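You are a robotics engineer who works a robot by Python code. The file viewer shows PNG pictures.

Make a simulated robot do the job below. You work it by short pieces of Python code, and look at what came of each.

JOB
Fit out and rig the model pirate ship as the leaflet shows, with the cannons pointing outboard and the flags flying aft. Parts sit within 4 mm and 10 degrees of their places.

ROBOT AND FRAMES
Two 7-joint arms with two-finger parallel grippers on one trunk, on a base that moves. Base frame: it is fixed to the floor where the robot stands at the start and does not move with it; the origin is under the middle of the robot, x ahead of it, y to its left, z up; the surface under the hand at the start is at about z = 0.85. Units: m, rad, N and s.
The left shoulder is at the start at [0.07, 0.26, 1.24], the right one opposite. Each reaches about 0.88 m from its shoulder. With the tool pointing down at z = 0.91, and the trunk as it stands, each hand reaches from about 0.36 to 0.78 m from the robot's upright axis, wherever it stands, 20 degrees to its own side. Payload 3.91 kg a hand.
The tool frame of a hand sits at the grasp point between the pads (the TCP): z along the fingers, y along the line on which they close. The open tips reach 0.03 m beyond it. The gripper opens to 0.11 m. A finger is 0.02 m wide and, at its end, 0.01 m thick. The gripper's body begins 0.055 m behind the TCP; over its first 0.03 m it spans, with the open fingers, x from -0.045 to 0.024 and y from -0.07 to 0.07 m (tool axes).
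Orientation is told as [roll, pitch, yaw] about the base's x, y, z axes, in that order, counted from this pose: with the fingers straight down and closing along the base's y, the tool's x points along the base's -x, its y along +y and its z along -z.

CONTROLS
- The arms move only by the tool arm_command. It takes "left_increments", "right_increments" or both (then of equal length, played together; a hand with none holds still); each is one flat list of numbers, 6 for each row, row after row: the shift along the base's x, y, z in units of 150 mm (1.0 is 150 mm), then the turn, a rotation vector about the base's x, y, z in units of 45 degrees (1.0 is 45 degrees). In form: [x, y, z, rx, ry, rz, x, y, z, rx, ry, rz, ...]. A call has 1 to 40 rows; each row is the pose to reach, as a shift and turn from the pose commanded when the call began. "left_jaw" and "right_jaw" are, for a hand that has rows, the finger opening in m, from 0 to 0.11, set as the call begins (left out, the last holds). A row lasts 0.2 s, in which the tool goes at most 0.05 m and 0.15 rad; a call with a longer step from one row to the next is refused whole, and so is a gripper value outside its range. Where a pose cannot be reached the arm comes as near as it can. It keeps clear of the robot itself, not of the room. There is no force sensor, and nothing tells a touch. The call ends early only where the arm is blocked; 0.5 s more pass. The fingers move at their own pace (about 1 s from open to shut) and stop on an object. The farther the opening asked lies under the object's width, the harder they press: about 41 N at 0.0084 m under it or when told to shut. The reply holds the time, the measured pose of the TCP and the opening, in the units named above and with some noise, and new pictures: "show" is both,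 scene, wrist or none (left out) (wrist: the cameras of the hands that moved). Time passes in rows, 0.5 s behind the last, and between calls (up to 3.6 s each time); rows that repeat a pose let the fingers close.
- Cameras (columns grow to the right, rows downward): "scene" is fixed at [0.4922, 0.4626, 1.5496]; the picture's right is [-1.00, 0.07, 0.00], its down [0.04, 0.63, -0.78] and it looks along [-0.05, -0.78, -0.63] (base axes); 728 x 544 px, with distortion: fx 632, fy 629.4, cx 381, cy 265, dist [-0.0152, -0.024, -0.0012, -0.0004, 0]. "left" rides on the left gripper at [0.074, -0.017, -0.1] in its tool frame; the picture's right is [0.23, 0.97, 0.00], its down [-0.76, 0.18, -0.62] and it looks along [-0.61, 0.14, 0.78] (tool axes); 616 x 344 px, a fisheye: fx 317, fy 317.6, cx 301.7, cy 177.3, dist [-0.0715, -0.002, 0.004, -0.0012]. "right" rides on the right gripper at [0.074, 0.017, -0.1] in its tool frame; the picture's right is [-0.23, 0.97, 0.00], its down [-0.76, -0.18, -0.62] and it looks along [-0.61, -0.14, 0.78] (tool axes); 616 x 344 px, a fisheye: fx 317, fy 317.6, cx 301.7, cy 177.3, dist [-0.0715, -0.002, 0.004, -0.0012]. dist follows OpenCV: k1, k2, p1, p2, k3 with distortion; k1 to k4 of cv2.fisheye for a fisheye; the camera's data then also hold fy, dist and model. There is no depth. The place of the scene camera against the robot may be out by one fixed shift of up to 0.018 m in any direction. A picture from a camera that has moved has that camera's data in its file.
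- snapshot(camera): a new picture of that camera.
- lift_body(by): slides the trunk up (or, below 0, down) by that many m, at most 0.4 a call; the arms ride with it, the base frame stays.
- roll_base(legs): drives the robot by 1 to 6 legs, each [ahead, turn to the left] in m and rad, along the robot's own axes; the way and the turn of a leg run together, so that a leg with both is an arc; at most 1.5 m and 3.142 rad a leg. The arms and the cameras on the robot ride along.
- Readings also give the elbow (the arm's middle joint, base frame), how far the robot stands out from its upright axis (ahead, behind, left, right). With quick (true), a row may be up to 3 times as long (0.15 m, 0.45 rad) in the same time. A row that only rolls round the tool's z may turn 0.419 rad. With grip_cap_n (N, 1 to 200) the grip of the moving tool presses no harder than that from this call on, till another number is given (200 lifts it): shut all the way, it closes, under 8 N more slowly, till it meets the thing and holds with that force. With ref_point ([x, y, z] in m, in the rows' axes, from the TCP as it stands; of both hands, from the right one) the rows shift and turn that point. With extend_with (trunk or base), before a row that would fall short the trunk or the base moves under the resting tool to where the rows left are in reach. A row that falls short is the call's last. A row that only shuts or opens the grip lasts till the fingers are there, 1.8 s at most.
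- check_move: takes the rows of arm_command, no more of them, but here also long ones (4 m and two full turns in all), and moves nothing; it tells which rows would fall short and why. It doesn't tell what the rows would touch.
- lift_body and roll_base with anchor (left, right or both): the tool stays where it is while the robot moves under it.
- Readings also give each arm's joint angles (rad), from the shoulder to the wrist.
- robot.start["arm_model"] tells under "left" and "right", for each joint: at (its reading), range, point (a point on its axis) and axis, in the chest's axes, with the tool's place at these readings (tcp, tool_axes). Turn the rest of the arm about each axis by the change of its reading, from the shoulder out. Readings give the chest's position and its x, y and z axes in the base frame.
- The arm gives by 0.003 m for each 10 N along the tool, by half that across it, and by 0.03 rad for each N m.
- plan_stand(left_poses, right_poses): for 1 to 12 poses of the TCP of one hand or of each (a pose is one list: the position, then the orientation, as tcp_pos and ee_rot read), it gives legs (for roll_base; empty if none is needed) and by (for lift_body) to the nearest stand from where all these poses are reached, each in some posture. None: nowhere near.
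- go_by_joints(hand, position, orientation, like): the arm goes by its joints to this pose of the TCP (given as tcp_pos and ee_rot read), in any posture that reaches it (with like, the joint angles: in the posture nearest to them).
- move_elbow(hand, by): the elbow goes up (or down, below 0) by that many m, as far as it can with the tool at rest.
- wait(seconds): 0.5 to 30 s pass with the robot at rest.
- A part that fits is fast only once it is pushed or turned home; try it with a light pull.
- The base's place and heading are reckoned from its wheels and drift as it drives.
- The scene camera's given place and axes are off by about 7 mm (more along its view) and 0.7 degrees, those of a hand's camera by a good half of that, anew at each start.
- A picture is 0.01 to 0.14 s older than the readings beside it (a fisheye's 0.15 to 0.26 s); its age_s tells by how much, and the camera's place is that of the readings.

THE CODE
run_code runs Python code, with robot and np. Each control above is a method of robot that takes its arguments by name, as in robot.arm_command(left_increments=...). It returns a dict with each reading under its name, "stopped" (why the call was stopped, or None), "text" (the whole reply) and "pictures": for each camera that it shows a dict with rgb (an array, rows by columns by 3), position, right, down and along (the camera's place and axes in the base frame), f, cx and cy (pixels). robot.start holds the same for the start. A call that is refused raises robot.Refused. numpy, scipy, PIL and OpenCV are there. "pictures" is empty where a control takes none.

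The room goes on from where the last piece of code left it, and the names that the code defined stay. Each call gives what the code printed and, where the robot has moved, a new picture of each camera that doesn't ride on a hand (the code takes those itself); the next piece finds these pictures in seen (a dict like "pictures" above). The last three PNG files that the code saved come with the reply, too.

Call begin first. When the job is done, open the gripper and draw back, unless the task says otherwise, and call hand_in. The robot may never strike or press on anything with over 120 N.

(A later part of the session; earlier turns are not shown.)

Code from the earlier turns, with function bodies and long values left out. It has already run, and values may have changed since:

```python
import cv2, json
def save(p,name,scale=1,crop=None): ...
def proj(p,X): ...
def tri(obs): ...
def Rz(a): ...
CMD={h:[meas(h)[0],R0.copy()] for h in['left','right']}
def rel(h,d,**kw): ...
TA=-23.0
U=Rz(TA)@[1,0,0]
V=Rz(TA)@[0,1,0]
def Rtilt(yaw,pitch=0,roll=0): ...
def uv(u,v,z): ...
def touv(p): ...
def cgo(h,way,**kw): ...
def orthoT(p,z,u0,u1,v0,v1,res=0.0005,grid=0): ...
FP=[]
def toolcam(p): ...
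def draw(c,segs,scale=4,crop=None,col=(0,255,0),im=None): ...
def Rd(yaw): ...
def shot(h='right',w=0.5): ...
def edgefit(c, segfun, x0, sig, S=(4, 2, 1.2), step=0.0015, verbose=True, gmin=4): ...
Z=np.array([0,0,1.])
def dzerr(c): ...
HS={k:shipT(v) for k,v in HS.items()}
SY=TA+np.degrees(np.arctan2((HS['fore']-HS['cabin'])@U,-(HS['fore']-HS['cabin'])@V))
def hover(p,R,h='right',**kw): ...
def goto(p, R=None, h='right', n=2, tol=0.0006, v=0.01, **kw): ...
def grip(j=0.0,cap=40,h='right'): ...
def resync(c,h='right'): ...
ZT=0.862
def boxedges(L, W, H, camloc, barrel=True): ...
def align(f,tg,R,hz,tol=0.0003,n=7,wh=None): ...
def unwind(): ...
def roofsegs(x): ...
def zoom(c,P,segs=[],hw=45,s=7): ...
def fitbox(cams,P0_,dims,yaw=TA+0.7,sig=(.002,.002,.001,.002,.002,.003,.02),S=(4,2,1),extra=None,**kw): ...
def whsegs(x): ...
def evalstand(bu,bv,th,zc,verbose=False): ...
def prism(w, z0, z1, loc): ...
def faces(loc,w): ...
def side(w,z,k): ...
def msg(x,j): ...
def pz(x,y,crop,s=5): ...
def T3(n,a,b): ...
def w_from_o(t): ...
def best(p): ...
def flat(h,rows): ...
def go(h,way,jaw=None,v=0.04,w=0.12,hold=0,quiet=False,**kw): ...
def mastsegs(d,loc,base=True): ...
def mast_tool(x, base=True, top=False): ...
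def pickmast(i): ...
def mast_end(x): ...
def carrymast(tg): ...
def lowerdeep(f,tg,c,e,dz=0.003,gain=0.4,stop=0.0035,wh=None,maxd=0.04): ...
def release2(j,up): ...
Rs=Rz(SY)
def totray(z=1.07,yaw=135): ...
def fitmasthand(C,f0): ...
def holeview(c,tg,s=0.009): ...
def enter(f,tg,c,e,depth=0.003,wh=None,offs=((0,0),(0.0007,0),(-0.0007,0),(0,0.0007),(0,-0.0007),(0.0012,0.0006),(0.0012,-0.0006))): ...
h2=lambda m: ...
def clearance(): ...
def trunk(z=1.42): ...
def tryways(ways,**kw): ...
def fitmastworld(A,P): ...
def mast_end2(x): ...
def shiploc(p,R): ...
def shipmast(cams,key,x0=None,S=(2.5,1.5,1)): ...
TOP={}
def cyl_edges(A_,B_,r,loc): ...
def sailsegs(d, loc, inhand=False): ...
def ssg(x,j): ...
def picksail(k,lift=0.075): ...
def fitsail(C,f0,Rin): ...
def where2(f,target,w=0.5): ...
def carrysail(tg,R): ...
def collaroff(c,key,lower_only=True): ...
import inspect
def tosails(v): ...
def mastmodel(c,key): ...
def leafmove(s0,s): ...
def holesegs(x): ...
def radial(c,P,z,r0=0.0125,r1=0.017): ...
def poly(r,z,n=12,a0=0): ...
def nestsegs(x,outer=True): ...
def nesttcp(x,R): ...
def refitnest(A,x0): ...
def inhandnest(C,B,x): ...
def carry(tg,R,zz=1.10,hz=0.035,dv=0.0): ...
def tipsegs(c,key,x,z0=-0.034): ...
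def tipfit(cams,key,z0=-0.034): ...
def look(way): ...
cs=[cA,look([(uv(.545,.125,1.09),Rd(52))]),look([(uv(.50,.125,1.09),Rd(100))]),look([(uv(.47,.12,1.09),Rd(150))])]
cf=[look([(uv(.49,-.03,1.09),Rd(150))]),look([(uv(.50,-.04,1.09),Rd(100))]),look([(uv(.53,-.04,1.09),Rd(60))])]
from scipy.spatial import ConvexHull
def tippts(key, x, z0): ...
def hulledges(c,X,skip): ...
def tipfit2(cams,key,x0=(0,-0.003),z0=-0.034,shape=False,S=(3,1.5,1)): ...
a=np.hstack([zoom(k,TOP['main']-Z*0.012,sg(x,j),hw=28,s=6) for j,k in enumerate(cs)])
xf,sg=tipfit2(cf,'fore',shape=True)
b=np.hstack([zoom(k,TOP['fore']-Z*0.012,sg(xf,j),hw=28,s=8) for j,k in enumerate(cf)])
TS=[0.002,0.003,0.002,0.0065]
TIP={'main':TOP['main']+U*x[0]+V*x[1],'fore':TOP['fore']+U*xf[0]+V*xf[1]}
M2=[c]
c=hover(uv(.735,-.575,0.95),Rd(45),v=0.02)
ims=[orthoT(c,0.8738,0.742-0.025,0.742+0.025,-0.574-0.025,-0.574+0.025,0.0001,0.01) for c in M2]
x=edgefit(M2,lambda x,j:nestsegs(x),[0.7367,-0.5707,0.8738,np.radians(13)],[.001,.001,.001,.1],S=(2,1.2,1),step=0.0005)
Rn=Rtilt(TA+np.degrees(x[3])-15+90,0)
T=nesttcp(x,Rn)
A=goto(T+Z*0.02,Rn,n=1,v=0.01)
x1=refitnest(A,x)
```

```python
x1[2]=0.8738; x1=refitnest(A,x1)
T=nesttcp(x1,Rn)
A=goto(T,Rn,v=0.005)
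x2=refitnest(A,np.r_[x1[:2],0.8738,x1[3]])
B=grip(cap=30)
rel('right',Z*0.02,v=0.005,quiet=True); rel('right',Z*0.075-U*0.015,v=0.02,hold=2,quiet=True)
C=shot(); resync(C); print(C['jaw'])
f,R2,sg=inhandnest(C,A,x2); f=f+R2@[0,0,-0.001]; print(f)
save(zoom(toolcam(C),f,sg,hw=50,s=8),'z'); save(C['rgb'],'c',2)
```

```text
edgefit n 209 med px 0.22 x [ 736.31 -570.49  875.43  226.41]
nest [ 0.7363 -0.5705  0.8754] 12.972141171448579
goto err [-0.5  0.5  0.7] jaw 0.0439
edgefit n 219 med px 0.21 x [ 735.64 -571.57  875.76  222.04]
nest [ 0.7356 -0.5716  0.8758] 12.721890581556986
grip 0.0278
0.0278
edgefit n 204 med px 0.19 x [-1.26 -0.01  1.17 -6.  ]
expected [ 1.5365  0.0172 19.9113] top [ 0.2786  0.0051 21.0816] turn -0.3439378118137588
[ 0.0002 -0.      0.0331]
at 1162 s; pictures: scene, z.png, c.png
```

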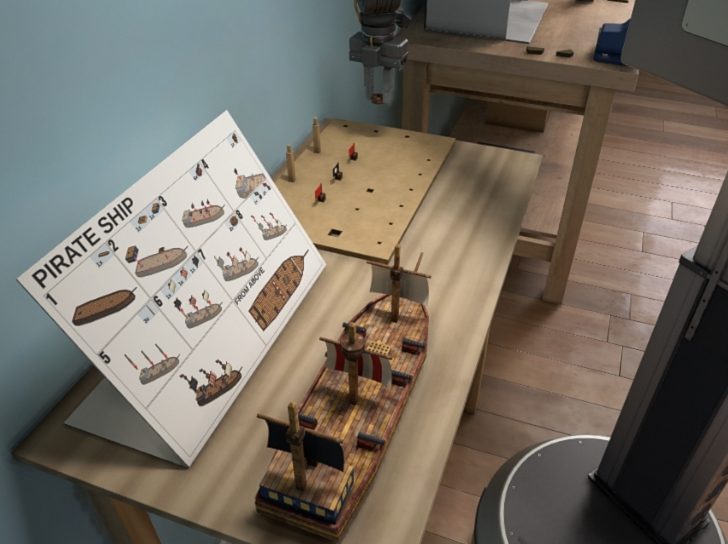

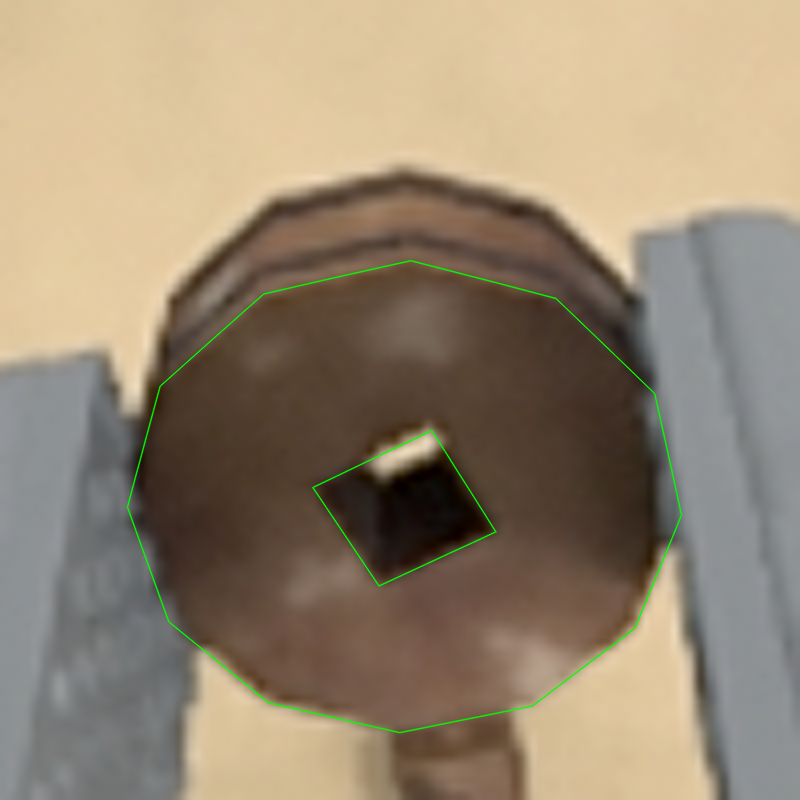

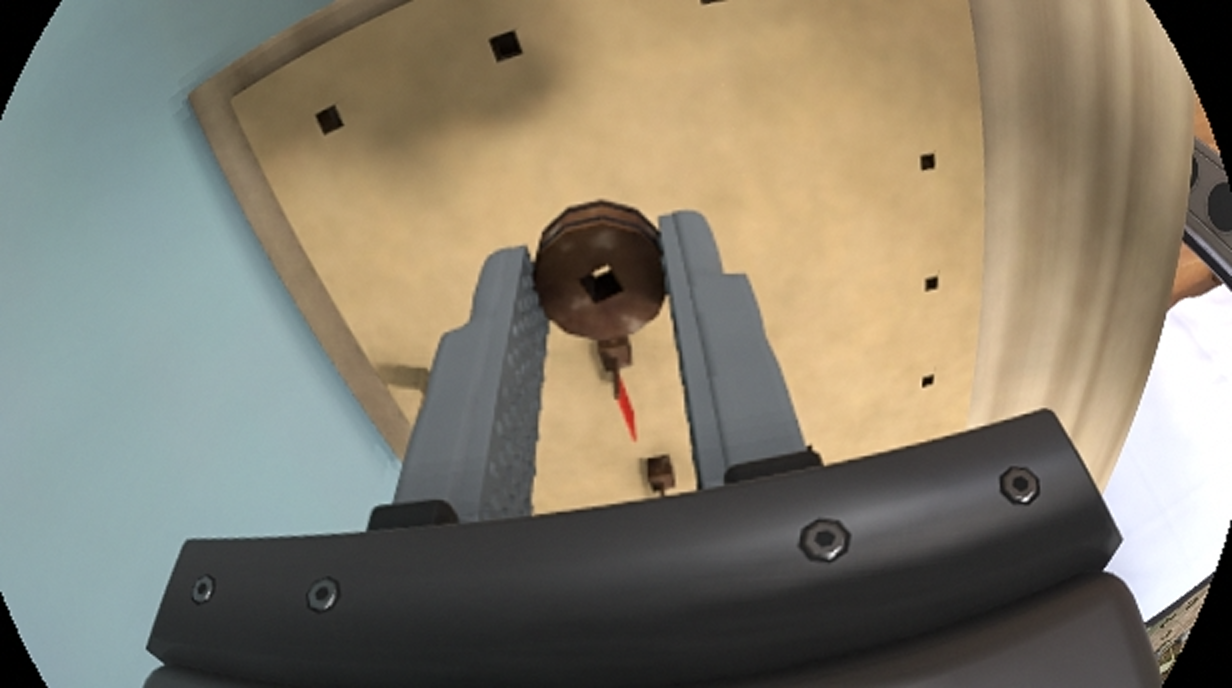

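```python
R=Rz(SY+90)@R2.T
tg=TIP['fore'].copy()
carry(tg,R,zz=1.09,hz=0.032)
c,e=where2(f,tg)
xx,sg=tipfit2([c]+cf,'fore',x0=xf[:2])
save(zoom(c,TOP['fore']-Z*0.012,sg(xx,0),hw=28,s=8),'z'); save(c['rgb'],'w',2)
```

```text
q [1.63, 0.674, -1.972, 2.217, -1.25, -0.178, 1.143]
(loc-read [ 0.  -0.3  0.6]) vs cmd [-0.3 -0.3  0.4] feat-target [ 1.27 -0.62 31.74]
edgefit n 513 med px 0.29 x [-0.1  -3.    2.    3.    2.    6.53]
fore tip [ 0.4913 -0.0258] from plumb [-0.1 -3. ]
at 1172 s; pictures: scene, z.png, w.png
```

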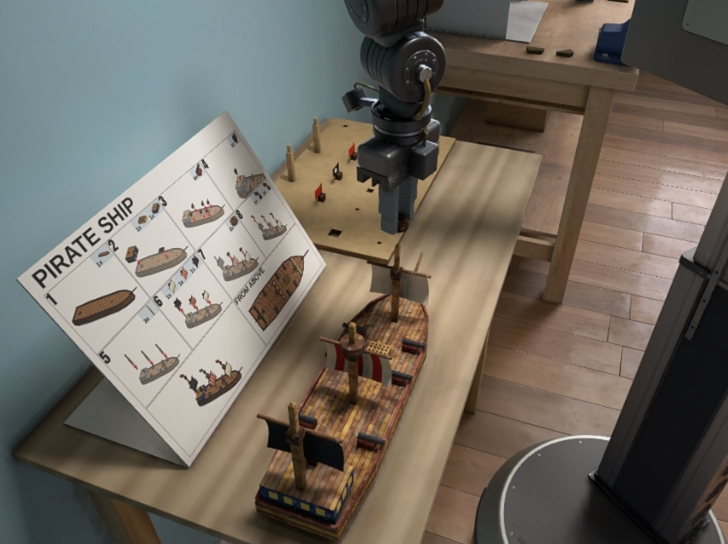

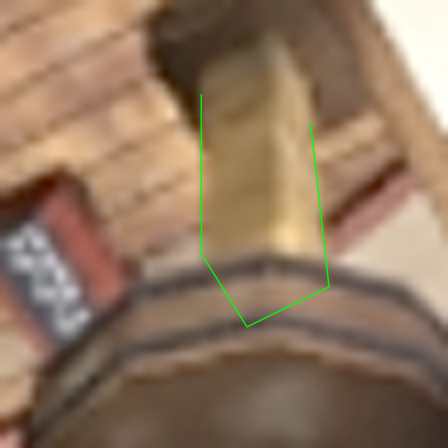

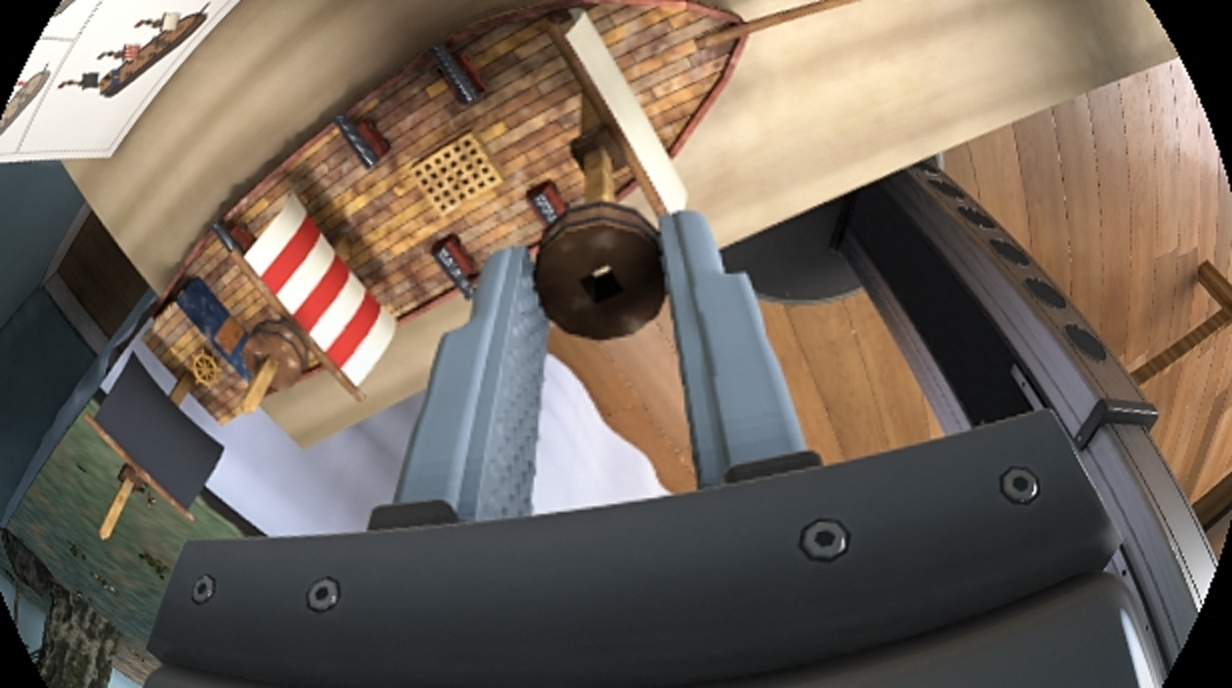

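```python
c,e=align(f,tg,R,0.012,tol=0.0005,n=3,wh=where2)
c,e=align(f,tg,R,0.004,tol=0.0005,n=4,wh=where2)
t2,c,e=enter(f,tg,c,e,depth=0.007,wh=where2)
for k in range(3):
    rel('right',-0.3*np.array([e[0],e[1],0])-Z*0.003,v=0.002,hold=1,quiet=True)
    c,e=where2(f,t2)
    if dzerr(c)>0.0025: break
save(c['rgb'],'w',2)
```

```text
(loc-read [ 0.2 -0.5  0.4]) vs cmd [-0.  -0.4  0.2] feat-target [ 1.5  -0.74 31.5 ]
(loc-read [-0.2 -0.6  1.1]) vs cmd [-0.8 -0.7  0.5] feat-target [-0.55 -0.83 14.43]
(loc-read [-0.  -0.5  1.1]) vs cmd [ 0.8 -0.2  0.5] feat-target [ 0.61 -0.45 13.23]
(loc-read [-0.1 -0.1  1.2]) vs cmd [-0.1  0.1  0.1] feat-target [ 0.56 -0.39 13.29]
(loc-read [ 0.2 -0.6  1.7]) vs cmd [0.2 0.1 0.2] feat-target [0.24 0.02 5.08]
(loc-read [ 0.3 -0.8  1.3]) vs cmd [-0.  -0.1 -0.7] feat-target [ 0.12 -0.08  2.59]
(loc-read [-0.  -0.7  0.6]) vs cmd [-0.   1.1 -0.3] feat-target [0.05 1.22 1.13]
(loc-read [-0.4 -1.1  1.1]) vs cmd [-0.9  0.1 -0.2] feat-target [-0.81 -0.33 -0.48]
(loc-read [ 0.3 -0.7  1.4]) vs cmd [-1.3  0.1  0.1] feat-target [-0.85 -0.24 -2.05]
(loc-read [-0.4 -0.9  0.9]) vs cmd [-0.7  0.4 -0.4] feat-target [ 0.19  0.21 -4.33]
(loc-read [-0.1 -0.8  0.4]) vs cmd [-0.2 -0.3  0.2] feat-target [ 0.6  -0.54 -5.49]
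(loc-read [ 0.2 -1.1 -0.1]) vs cmd [ 0.2 -0.4 -0.2] feat-target [ 0.65 -0.41 -7.75]
entered with offset (0, 0)
(loc-read [-0.  -0.8  0.4]) vs cmd [-0.4 -0.6 -1. ] feat-target [ -0.09  -0.5  -11.53]
(loc-read [ 0.1 -1.   0.7]) vs cmd [-0.4 -0.3 -0.4] feat-target [ -0.09   0.04 -13.87]
(loc-read [ 0.6 -1.   1. ]) vs cmd [-0.1  0.2 -0.7] feat-target [  0.18   0.39 -17.23]
at 1188 s; pictures: scene, w.png
```

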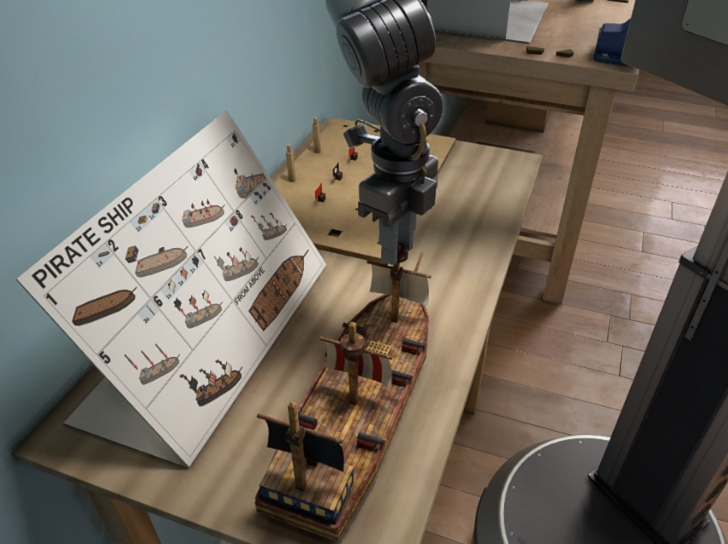

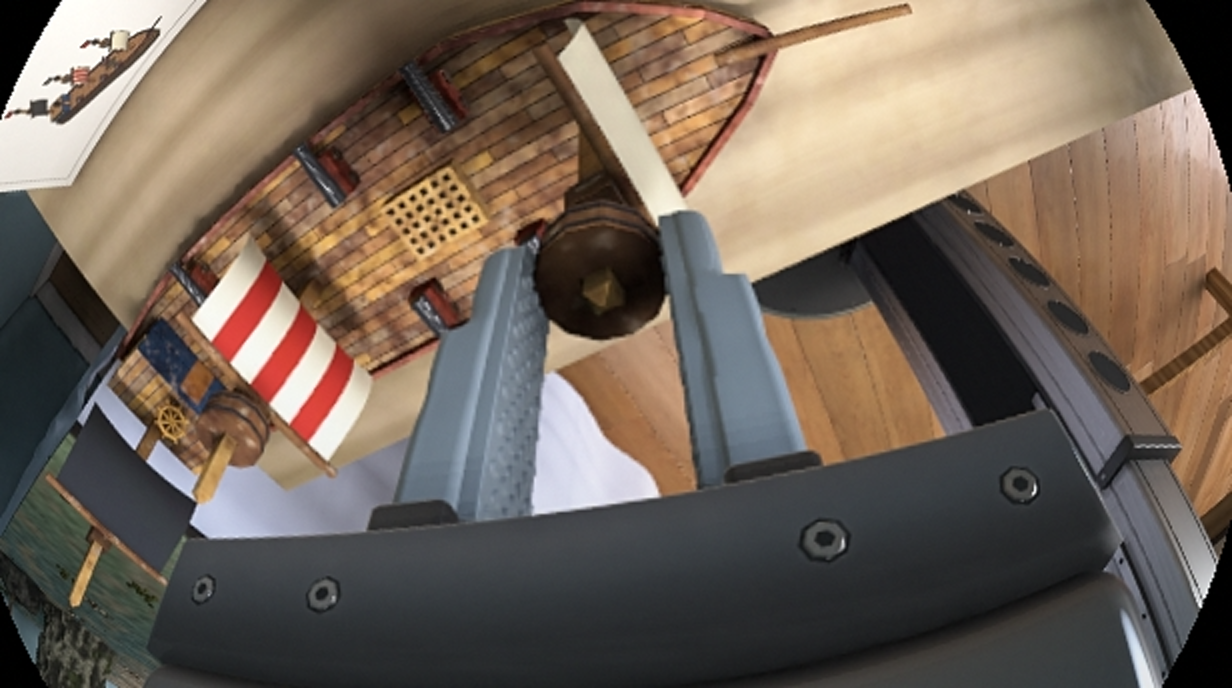

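```python
tp=TOP['fore'].copy()
c,e=where2(f,tp)
c,e=lowerdeep(f,tp,c,e,dz=0.003,gain=0.35,wh=where2,maxd=0.043,stop=0.002)
save(c['rgb'],'w0',2)
if -0.0425<e[2]<-0.037:
    release2(0.044,0.08)
    cA,_=where2(f,tp); resync(cA)
    save(cA['rgb'],'w',2)
```

```text
(loc-read [ 0.5 -1.   1. ]) vs cmd [-0.2  0.1 -0.7] feat-target [  0.08  -2.72 -17.22]
(loc-read [ 0.2 -0.8  0.3]) vs cmd [-0.3  0.2 -0.4] feat-target [ -0.1   -1.59 -19.96]
(loc-read [-0.1 -0.2  0.5]) vs cmd [-0.   0.  -0.8] feat-target [  0.2   -1.26 -23.27]
(loc-read [-0.2 -0.8  0.2]) vs cmd [ 0.  -0.1 -0.2] feat-target [  0.18  -0.95 -25.67]
(loc-read [ 0.4 -1.1  0.5]) vs cmd [ 0.2  0.  -0.5] feat-target [  0.35  -0.48 -29.02]
(loc-read [ 0.5 -1.   0.2]) vs cmd [ 0.4  0.  -0.1] feat-target [  0.36  -0.34 -31.66]
(loc-read [-0.4 -0.5  0.5]) vs cmd [-0.2 -0.3 -0. ] feat-target [ -0.31  -0.51 -34.53]
(loc-read [-0.5 -0.8  0.5]) vs cmd [-0.5 -0.3 -0.4] feat-target [ -0.49  -0.38 -37.88]
(loc-read [-0.4 -0.7  1.1]) vs cmd [-0.9  0.9  0.6] feat-target [ -0.79   0.95 -39.9 ]
(loc-read [ 0.  -1.1  1.1]) vs cmd [-1.2  1.2  3.1] feat-target [ -0.76   0.99 -40.38]
(loc-read [-0.  -1.2  0.3]) vs cmd [-1.7  1.1  5. ] feat-target [ -1.15   0.96 -40.55]
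(loc-read [-0.3 -1.6  0.2]) vs cmd [-1.2  1.2  1.3] feat-target [ -0.8    0.92 -40.08]
STOPPED AT -40.08
(loc-read [ 0.4 -0.6  0.5]) vs cmd [-0.1 -0.1 -1. ] feat-target [ 0.3  -0.41 37.69]
at 1206 s; pictures: scene, w0.png, w.png
```

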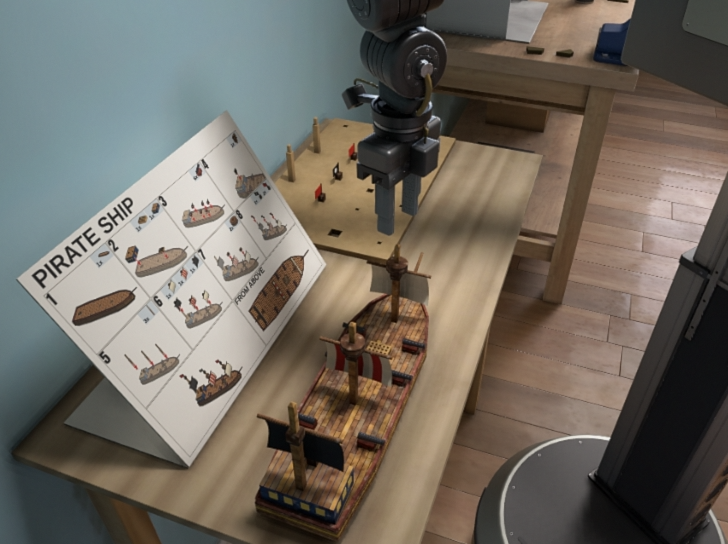

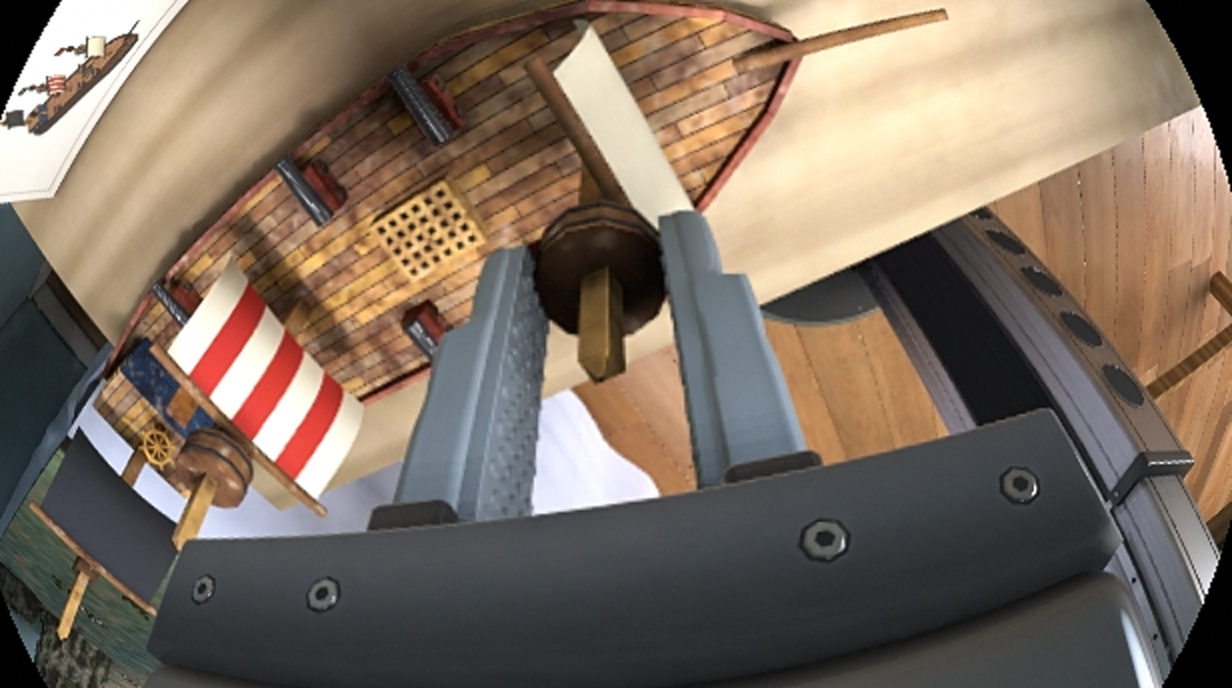

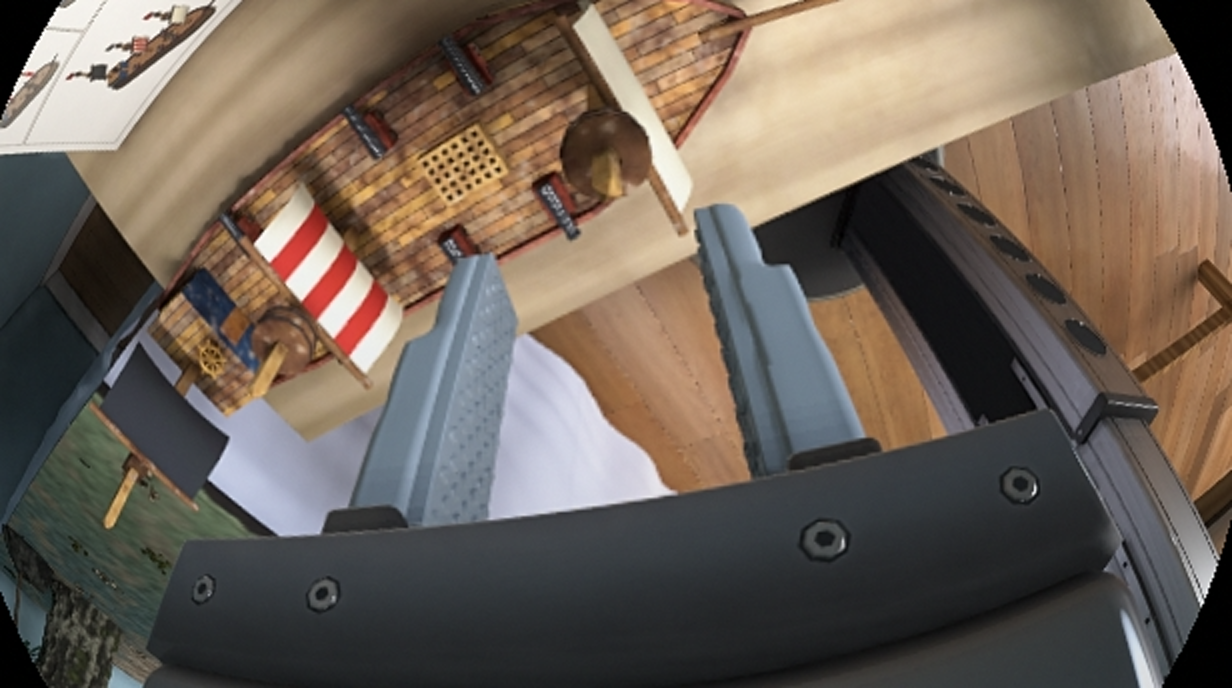

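```python
VW={}
VW['fore']=[cA,look([(uv(.50,-.04,1.09),Rd(100))]),look([(uv(.51,-.04,1.09),Rd(55))])]
VW['main']=[look([(uv(.51,.12,1.095),Rd(55))]),look([(uv(.50,.12,1.095),Rd(100))]),look([(uv(.48,.125,1.095),Rd(150))])]
VW['miz']=[look([(uv(.48,.15,1.125),Rd(150)),(uv(.48,.275,1.125),Rd(150))]),look([(uv(.50,.26,1.125),Rd(110))]),look([(uv(.50,.25,1.125),Rd(60))])]
ims=[]
for k in VW:
    x,sg=tipfit2(VW[k],k,z0=-0.034 if k=='miz' else -0.024); TIP[k]=TOP[k]+U*x[0]+V*x[1]
    ims.append(np.hstack([zoom(c,TOP[k]-Z*0.012,sg(x,j),hw=28,s=7) for j,c in enumerate(VW[k])]))
save(np.vstack(ims),'z')
```

```text
loc loc loc loc loc loc loc loc edgefit n 303 med px 0.20 x [ 0.04 -2.63  2.    3.    2.    6.5 ]
fore tip [ 0.4914 -0.0254] from plumb [ 0.1 -2.6]
edgefit n 307 med px 0.21 x [-0.28 -3.12  2.    3.    2.    6.49]
main tip [0.4911 0.1345] from plumb [-0.2 -3.1]
edgefit n 394 med px 0.20 x [-0.02 -3.61  2.    3.    2.    6.47]
miz tip [0.4907 0.2848] from plumb [-0.2 -3.2]
at 1226 s; pictures: scene, z.png
```

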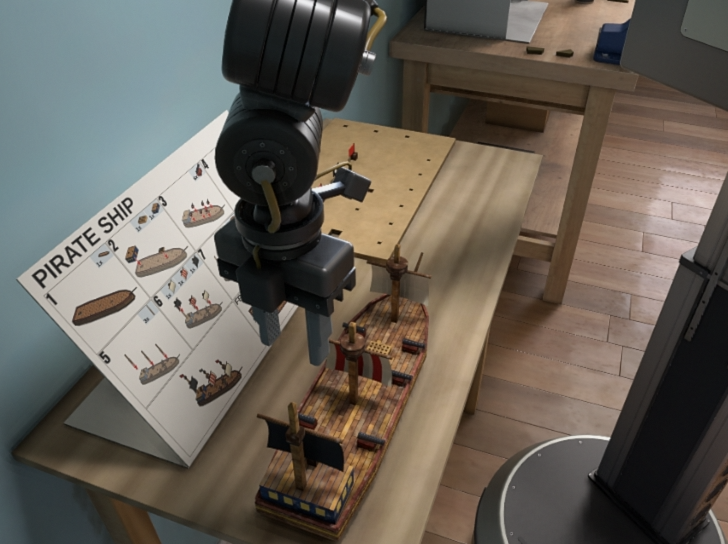

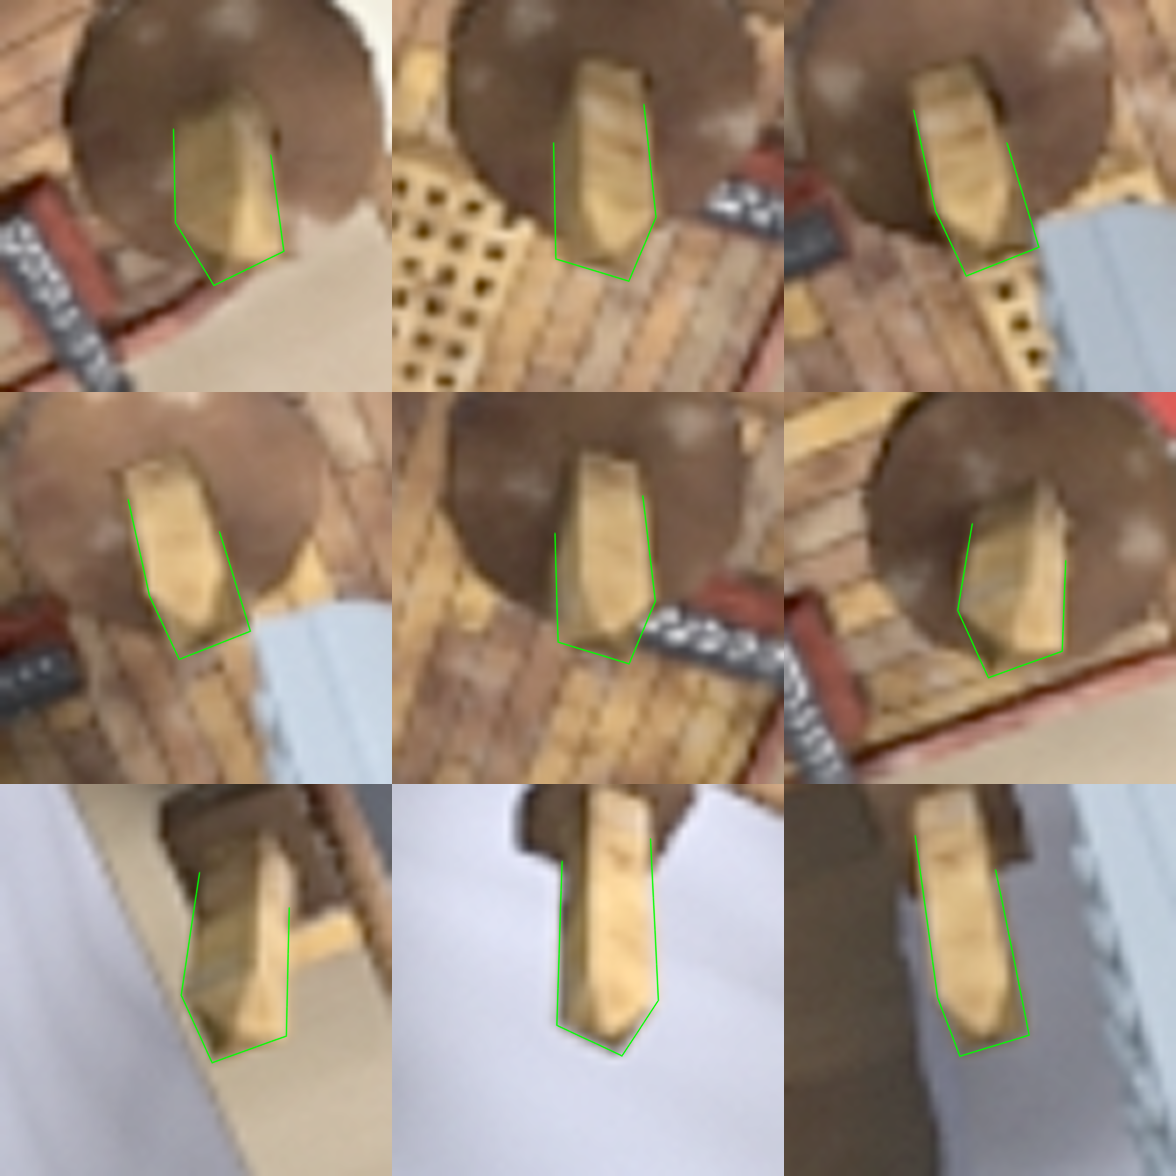

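```python
TS=[0.0,0.004,0.002,0.0064]
ims=[]
for k in VW:
    x,sg=tipfit2(VW[k],k,z0=-0.034 if k=='miz' else -0.024,shape=True,S=(2,1.2,1)); TIP[k]=TOP[k]+U*x[0]+V*x[1]
    ims.append(np.hstack([zoom(c,TOP[k]-Z*0.012,sg(x,j),hw=28,s=6) for j,c in enumerate(VW[k])]))
save(np.vstack(ims),'z')
def totray(way,jaw=None):
    u,v,z=touv(CMD['right'][0])
    cgo('right',[(uv(u,v,max(z,1.125)),CMD['right'][1]),(uv(.50,min(v,0.1),1.125),Rd(80)),(uv(.55,-.13,1.115),Rd(80))],quiet=True)
    trunk(1.42)
    tryways([[(uv(.62,-.27,z),Rd(67))]+way for z in(1.05,1.03,1.0)],jaw=jaw,hold=2)
    c=shot(); resync(c); return c
FV=[totray([(uv(.71,-.30,0.99),Rd(20)),(uv(.72,-.31,0.965),Rd(-15))],jaw=0.05)]
FV.append(hover(uv(.72,-.385,0.965),Rd(-20),v=0.025))
FV.append(hover(uv(.72,-.46,0.965),Rd(-20),v=0.025))
FV.append(hover(uv(.745,-.46,0.965),Rd(67),v=0.025))
FV.append(hover(uv(.745,-.38,0.965),Rd(67),v=0.025))
FV.append(hover(uv(.745,-.30,0.965),Rd(67),v=0.025))
save(np.vstack([np.hstack([FV[i]['rgb'],FV[i+3]['rgb']]) for i in range(3)]),'w')
```

```text
edgefit n 303 med px 0.21 x [ 0.02 -2.6   1.39  2.61  2.    6.52]
fore tip [ 0.4914 -0.0254] from plumb [ 0.  -2.6]
edgefit n 308 med px 0.20 x [-0.28 -3.09  1.34  2.66  2.    6.47]
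main tip [0.4911 0.1345] from plumb [-0.3 -3.1]
edgefit n 421 med px 0.20 x [ 0.19 -3.8   1.22  1.51  1.11  6.25]
miz tip [0.4909 0.2847] from plumb [ 0.  -3.4]
q [1.395, 1.454, -2.133, 1.689, -0.841, -0.099, 2.571]
at 1246 s; pictures: scene, z.png, w.png
```

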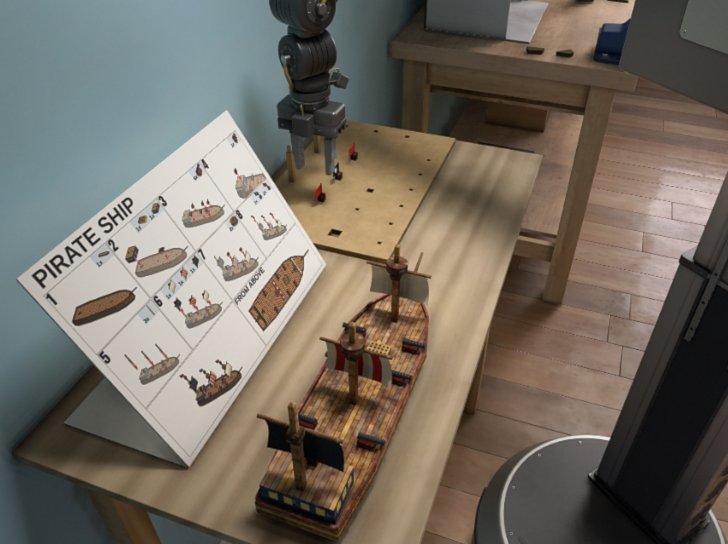

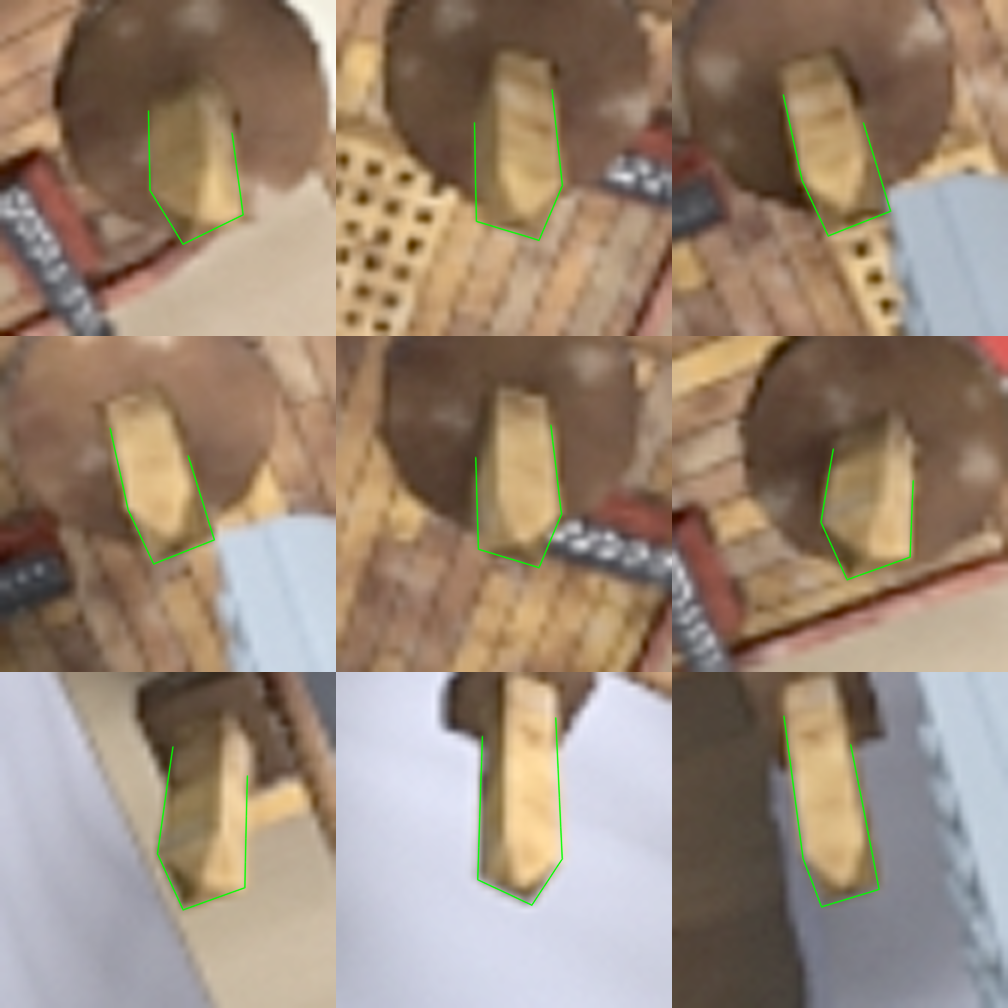

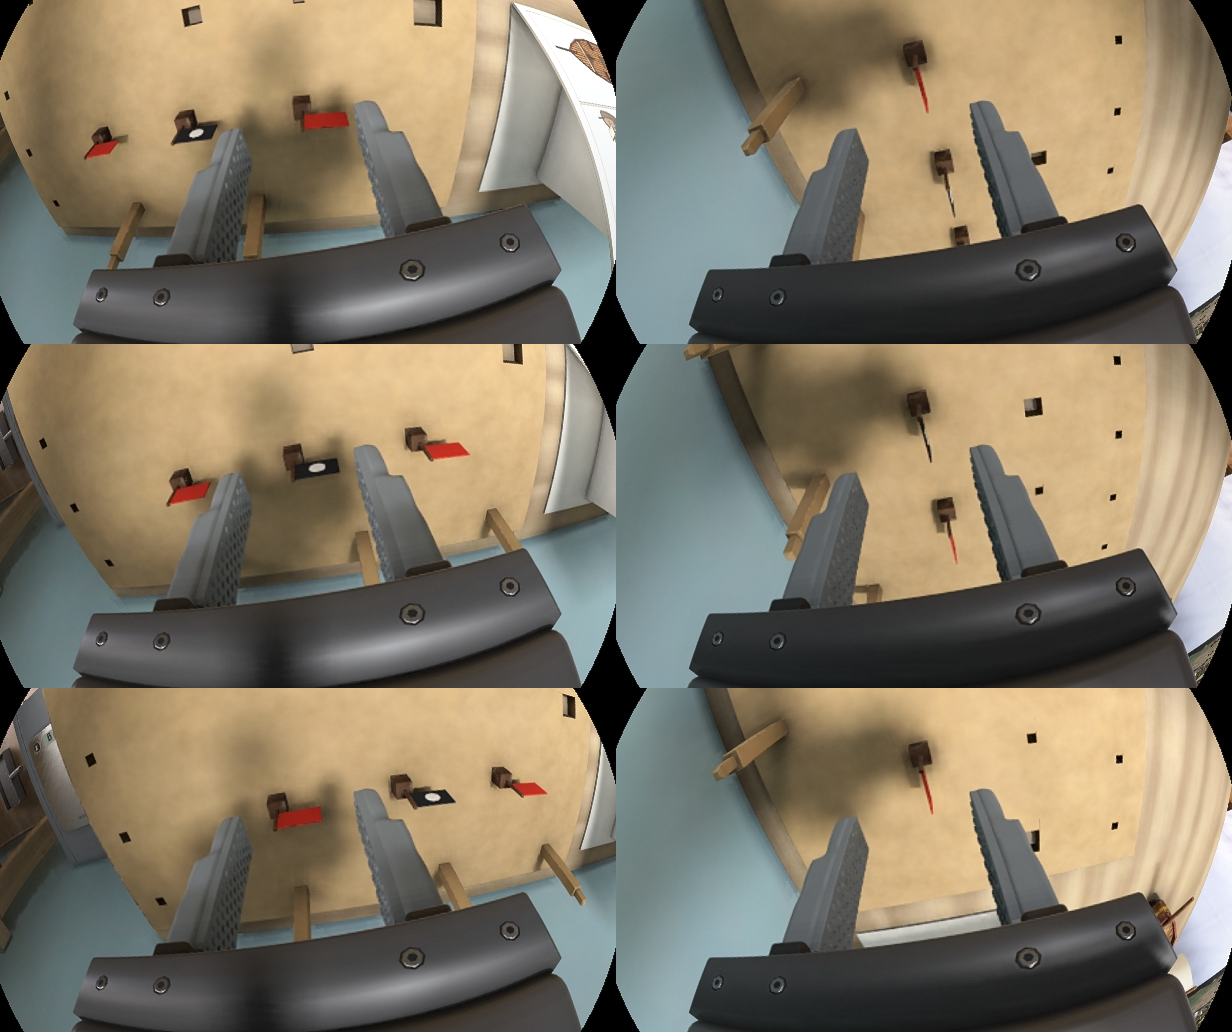

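```python
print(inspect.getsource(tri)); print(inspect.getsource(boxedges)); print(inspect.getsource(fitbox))
def PX(i,x,y): return (FV[i],(x,y))
FP={'r1':tri([FV[0],FV[5],FV[1]],[(301,106),(919-616,753-688),(415,437-344)]),
    'blk':tri([FV[1],FV[4],FV[2]],[(293,456-344),(919-616,403-344),(401,785-688)]),
    'r2':tri([FV[2],FV[3],FV[1]],[(277,803-688),(915-616,53),(181,480-344)])}
print({k:touv(v) if not isinstance(v,tuple) else v for k,v in FP.items()})
```

```text
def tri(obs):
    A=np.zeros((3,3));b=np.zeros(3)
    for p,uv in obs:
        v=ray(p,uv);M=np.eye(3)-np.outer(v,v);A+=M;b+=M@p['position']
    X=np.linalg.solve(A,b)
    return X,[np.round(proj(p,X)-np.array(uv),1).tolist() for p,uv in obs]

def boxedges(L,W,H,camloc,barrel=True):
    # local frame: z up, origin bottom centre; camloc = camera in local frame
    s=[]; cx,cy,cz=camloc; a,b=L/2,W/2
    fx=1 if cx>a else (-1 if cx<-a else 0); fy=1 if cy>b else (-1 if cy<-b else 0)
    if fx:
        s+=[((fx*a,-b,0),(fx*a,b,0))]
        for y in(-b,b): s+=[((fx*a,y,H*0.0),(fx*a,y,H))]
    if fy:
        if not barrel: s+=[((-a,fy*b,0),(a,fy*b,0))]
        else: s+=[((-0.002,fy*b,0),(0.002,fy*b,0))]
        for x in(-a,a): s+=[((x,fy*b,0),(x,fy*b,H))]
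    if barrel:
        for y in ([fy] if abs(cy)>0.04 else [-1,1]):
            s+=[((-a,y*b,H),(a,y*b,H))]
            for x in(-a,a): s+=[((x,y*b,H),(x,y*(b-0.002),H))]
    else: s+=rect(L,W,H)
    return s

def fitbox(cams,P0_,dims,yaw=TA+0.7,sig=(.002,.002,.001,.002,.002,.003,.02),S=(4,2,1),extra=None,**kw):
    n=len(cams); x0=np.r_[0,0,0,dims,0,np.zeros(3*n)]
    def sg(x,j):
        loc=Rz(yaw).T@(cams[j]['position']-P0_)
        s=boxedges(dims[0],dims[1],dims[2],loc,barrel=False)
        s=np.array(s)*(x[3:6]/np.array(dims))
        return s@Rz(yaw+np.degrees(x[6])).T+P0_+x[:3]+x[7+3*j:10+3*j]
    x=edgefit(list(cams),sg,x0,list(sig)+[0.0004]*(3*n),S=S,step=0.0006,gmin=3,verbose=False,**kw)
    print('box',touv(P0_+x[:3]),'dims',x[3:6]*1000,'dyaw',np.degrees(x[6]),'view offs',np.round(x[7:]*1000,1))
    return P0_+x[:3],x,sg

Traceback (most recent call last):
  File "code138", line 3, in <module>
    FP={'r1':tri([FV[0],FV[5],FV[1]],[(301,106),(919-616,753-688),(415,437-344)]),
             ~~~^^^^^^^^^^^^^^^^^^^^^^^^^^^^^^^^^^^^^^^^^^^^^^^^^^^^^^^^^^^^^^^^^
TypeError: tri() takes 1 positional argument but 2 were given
at 1246 s; pictures: none, as the robot has not moved
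```

```python
FP={}
for k,o in {'r1':[(0,(301,106)),(5,(919-616,753-688)),(1,(415,437-344))],'blk':[(1,(293,456-344)),(4,(919-616,403-344)),(2,(401,785-688))],'r2':[(2,(277,803-688)),(3,(915-616,53)),(1,(181,480-344))]}.items():
    X,r=tri([(FV[i],p) for i,p in o]); FP[k]=X; print(k,touv(X),r)
IDX={'r1':[0,5,1,4],'blk':[1,4,2,3],'r2':[2,3,1]}
save(np.vstack([np.hstack([zoom(FV[i],FP[k]+Z*0.008+V*0.006,hw=35,s=5) for i in (IDX[k]+IDX[k])[:4]]) for k in FP]),'z')
```

```text
r1 [ 0.7404 -0.31    0.8675] [[0.8, 0.0], [0.9, 0.4], [-1.3, 0.7]]
blk [ 0.7411 -0.3945  0.8676] [[-0.3, -0.5], [-0.3, -0.5], [0.8, 0.4]]
r2 [ 0.7422 -0.4797  0.8671] [[1.3, 1.4], [0.8, -1.3], [-0.2, -0.6]]
at 1246 s; pictures: z.png
```

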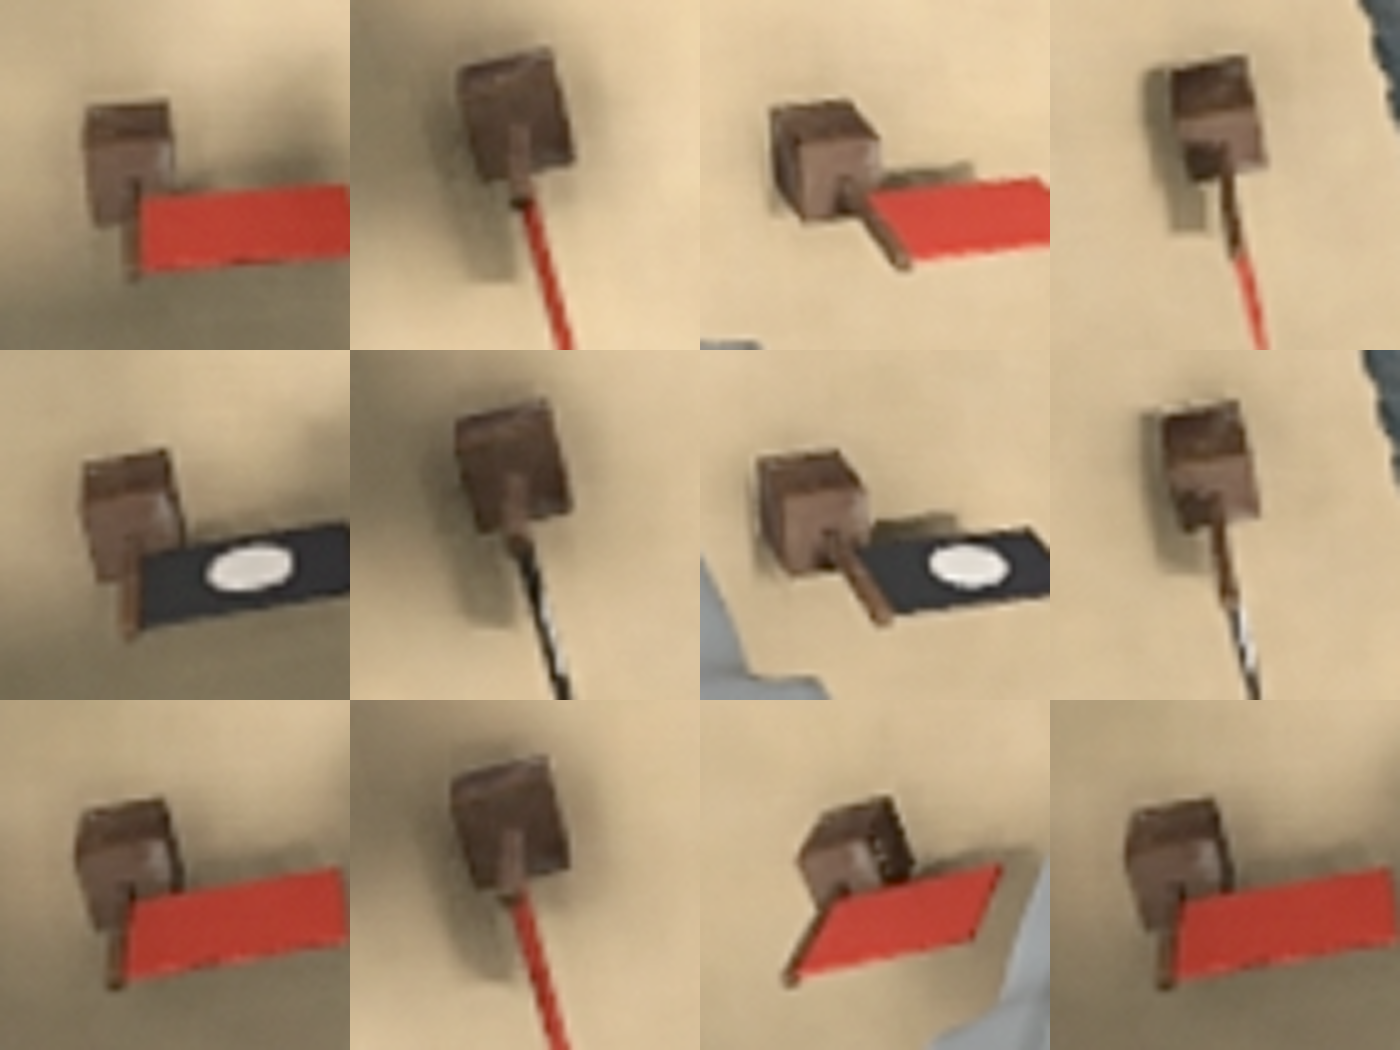

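```python
Q4=np.array([(1,1),(-1,1),(-1,-1),(1,-1)])/2
def cappts(w,h): return np.vstack([np.c_[Q4*w,[0]*4],np.c_[Q4*w,[h]*4]])
FX={}; ims=[]
for k in FP:
    cams=[FV[i] for i in IDX[k]]
    u,v,z=touv(FP[k]); n=len(cams)
    x=np.r_[u,v,ZT,np.radians(0.8),0.0115,0.013,np.zeros(2*n)]
    PT_=lambda x,j: cappts(x[4],x[5])@Rz(TA+np.degrees(x[3])).T+uv(x[0]+x[6+2*j],x[1]+x[7+2*j],x[2])
    for it in range(2):
        E=[np.array(hulledges(c,PT_(x,j),lambda a,b:False)) for j,c in enumerate(cams)]
        sg=lambda x,j:PT_(x,j)[E[j]]
        x=edgefit(cams,sg,x,[.002,.002,.0005,.03,.001,.002]+[.0003]*(2*n),S=(3,1.5,1) if it==0 else (1.2,1),step=0.0005,gmin=3,verbose=False)
    print(k,np.round(x[:6]*1000,2),np.degrees(x[3]),np.round(x[6:]*1000,1)); FX[k]=x[:6]
    ims.append(np.hstack([zoom(cams[j%n],FP[k]+Z*0.003,sg(x,j%n),hw=22,s=8) for j in range(4)]))
save(np.vstack(ims),'z')
print('staff top',touv(tri([(FV[1],np.array(proj(FV[1],FP['blk']+Z*0.008+V*0.006)).round()-35+np.array([130,285])/5),(FV[2],np.array(proj(FV[2],FP['blk']+Z*0.008+V*0.006)).round()-35+np.array([185,270])/5)])[0]))
```

```text
r1 [ 740.52 -309.94  862.22   16.69   11.92   13.46] 0.9562401695350523 [-0.  -0.1  0.  -0.6  0.1  0.8 -0.1 -0. ]
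blk [ 741.57 -394.67  861.5    18.14   11.87   13.8 ] 1.0393998053594953 [ 0.1  0.5 -0.2 -0.2 -0.4 -0.6  0.5  0.3]
r2 [ 742.51 -479.75  861.5    14.01   11.92   13.5 ] 0.8025995422331038 [-0.4 -0.4  0.5  0.2 -0.   0.2]
staff top [ 0.7428 -0.3942  0.898 ]
at 1246 s; pictures: z.png
```

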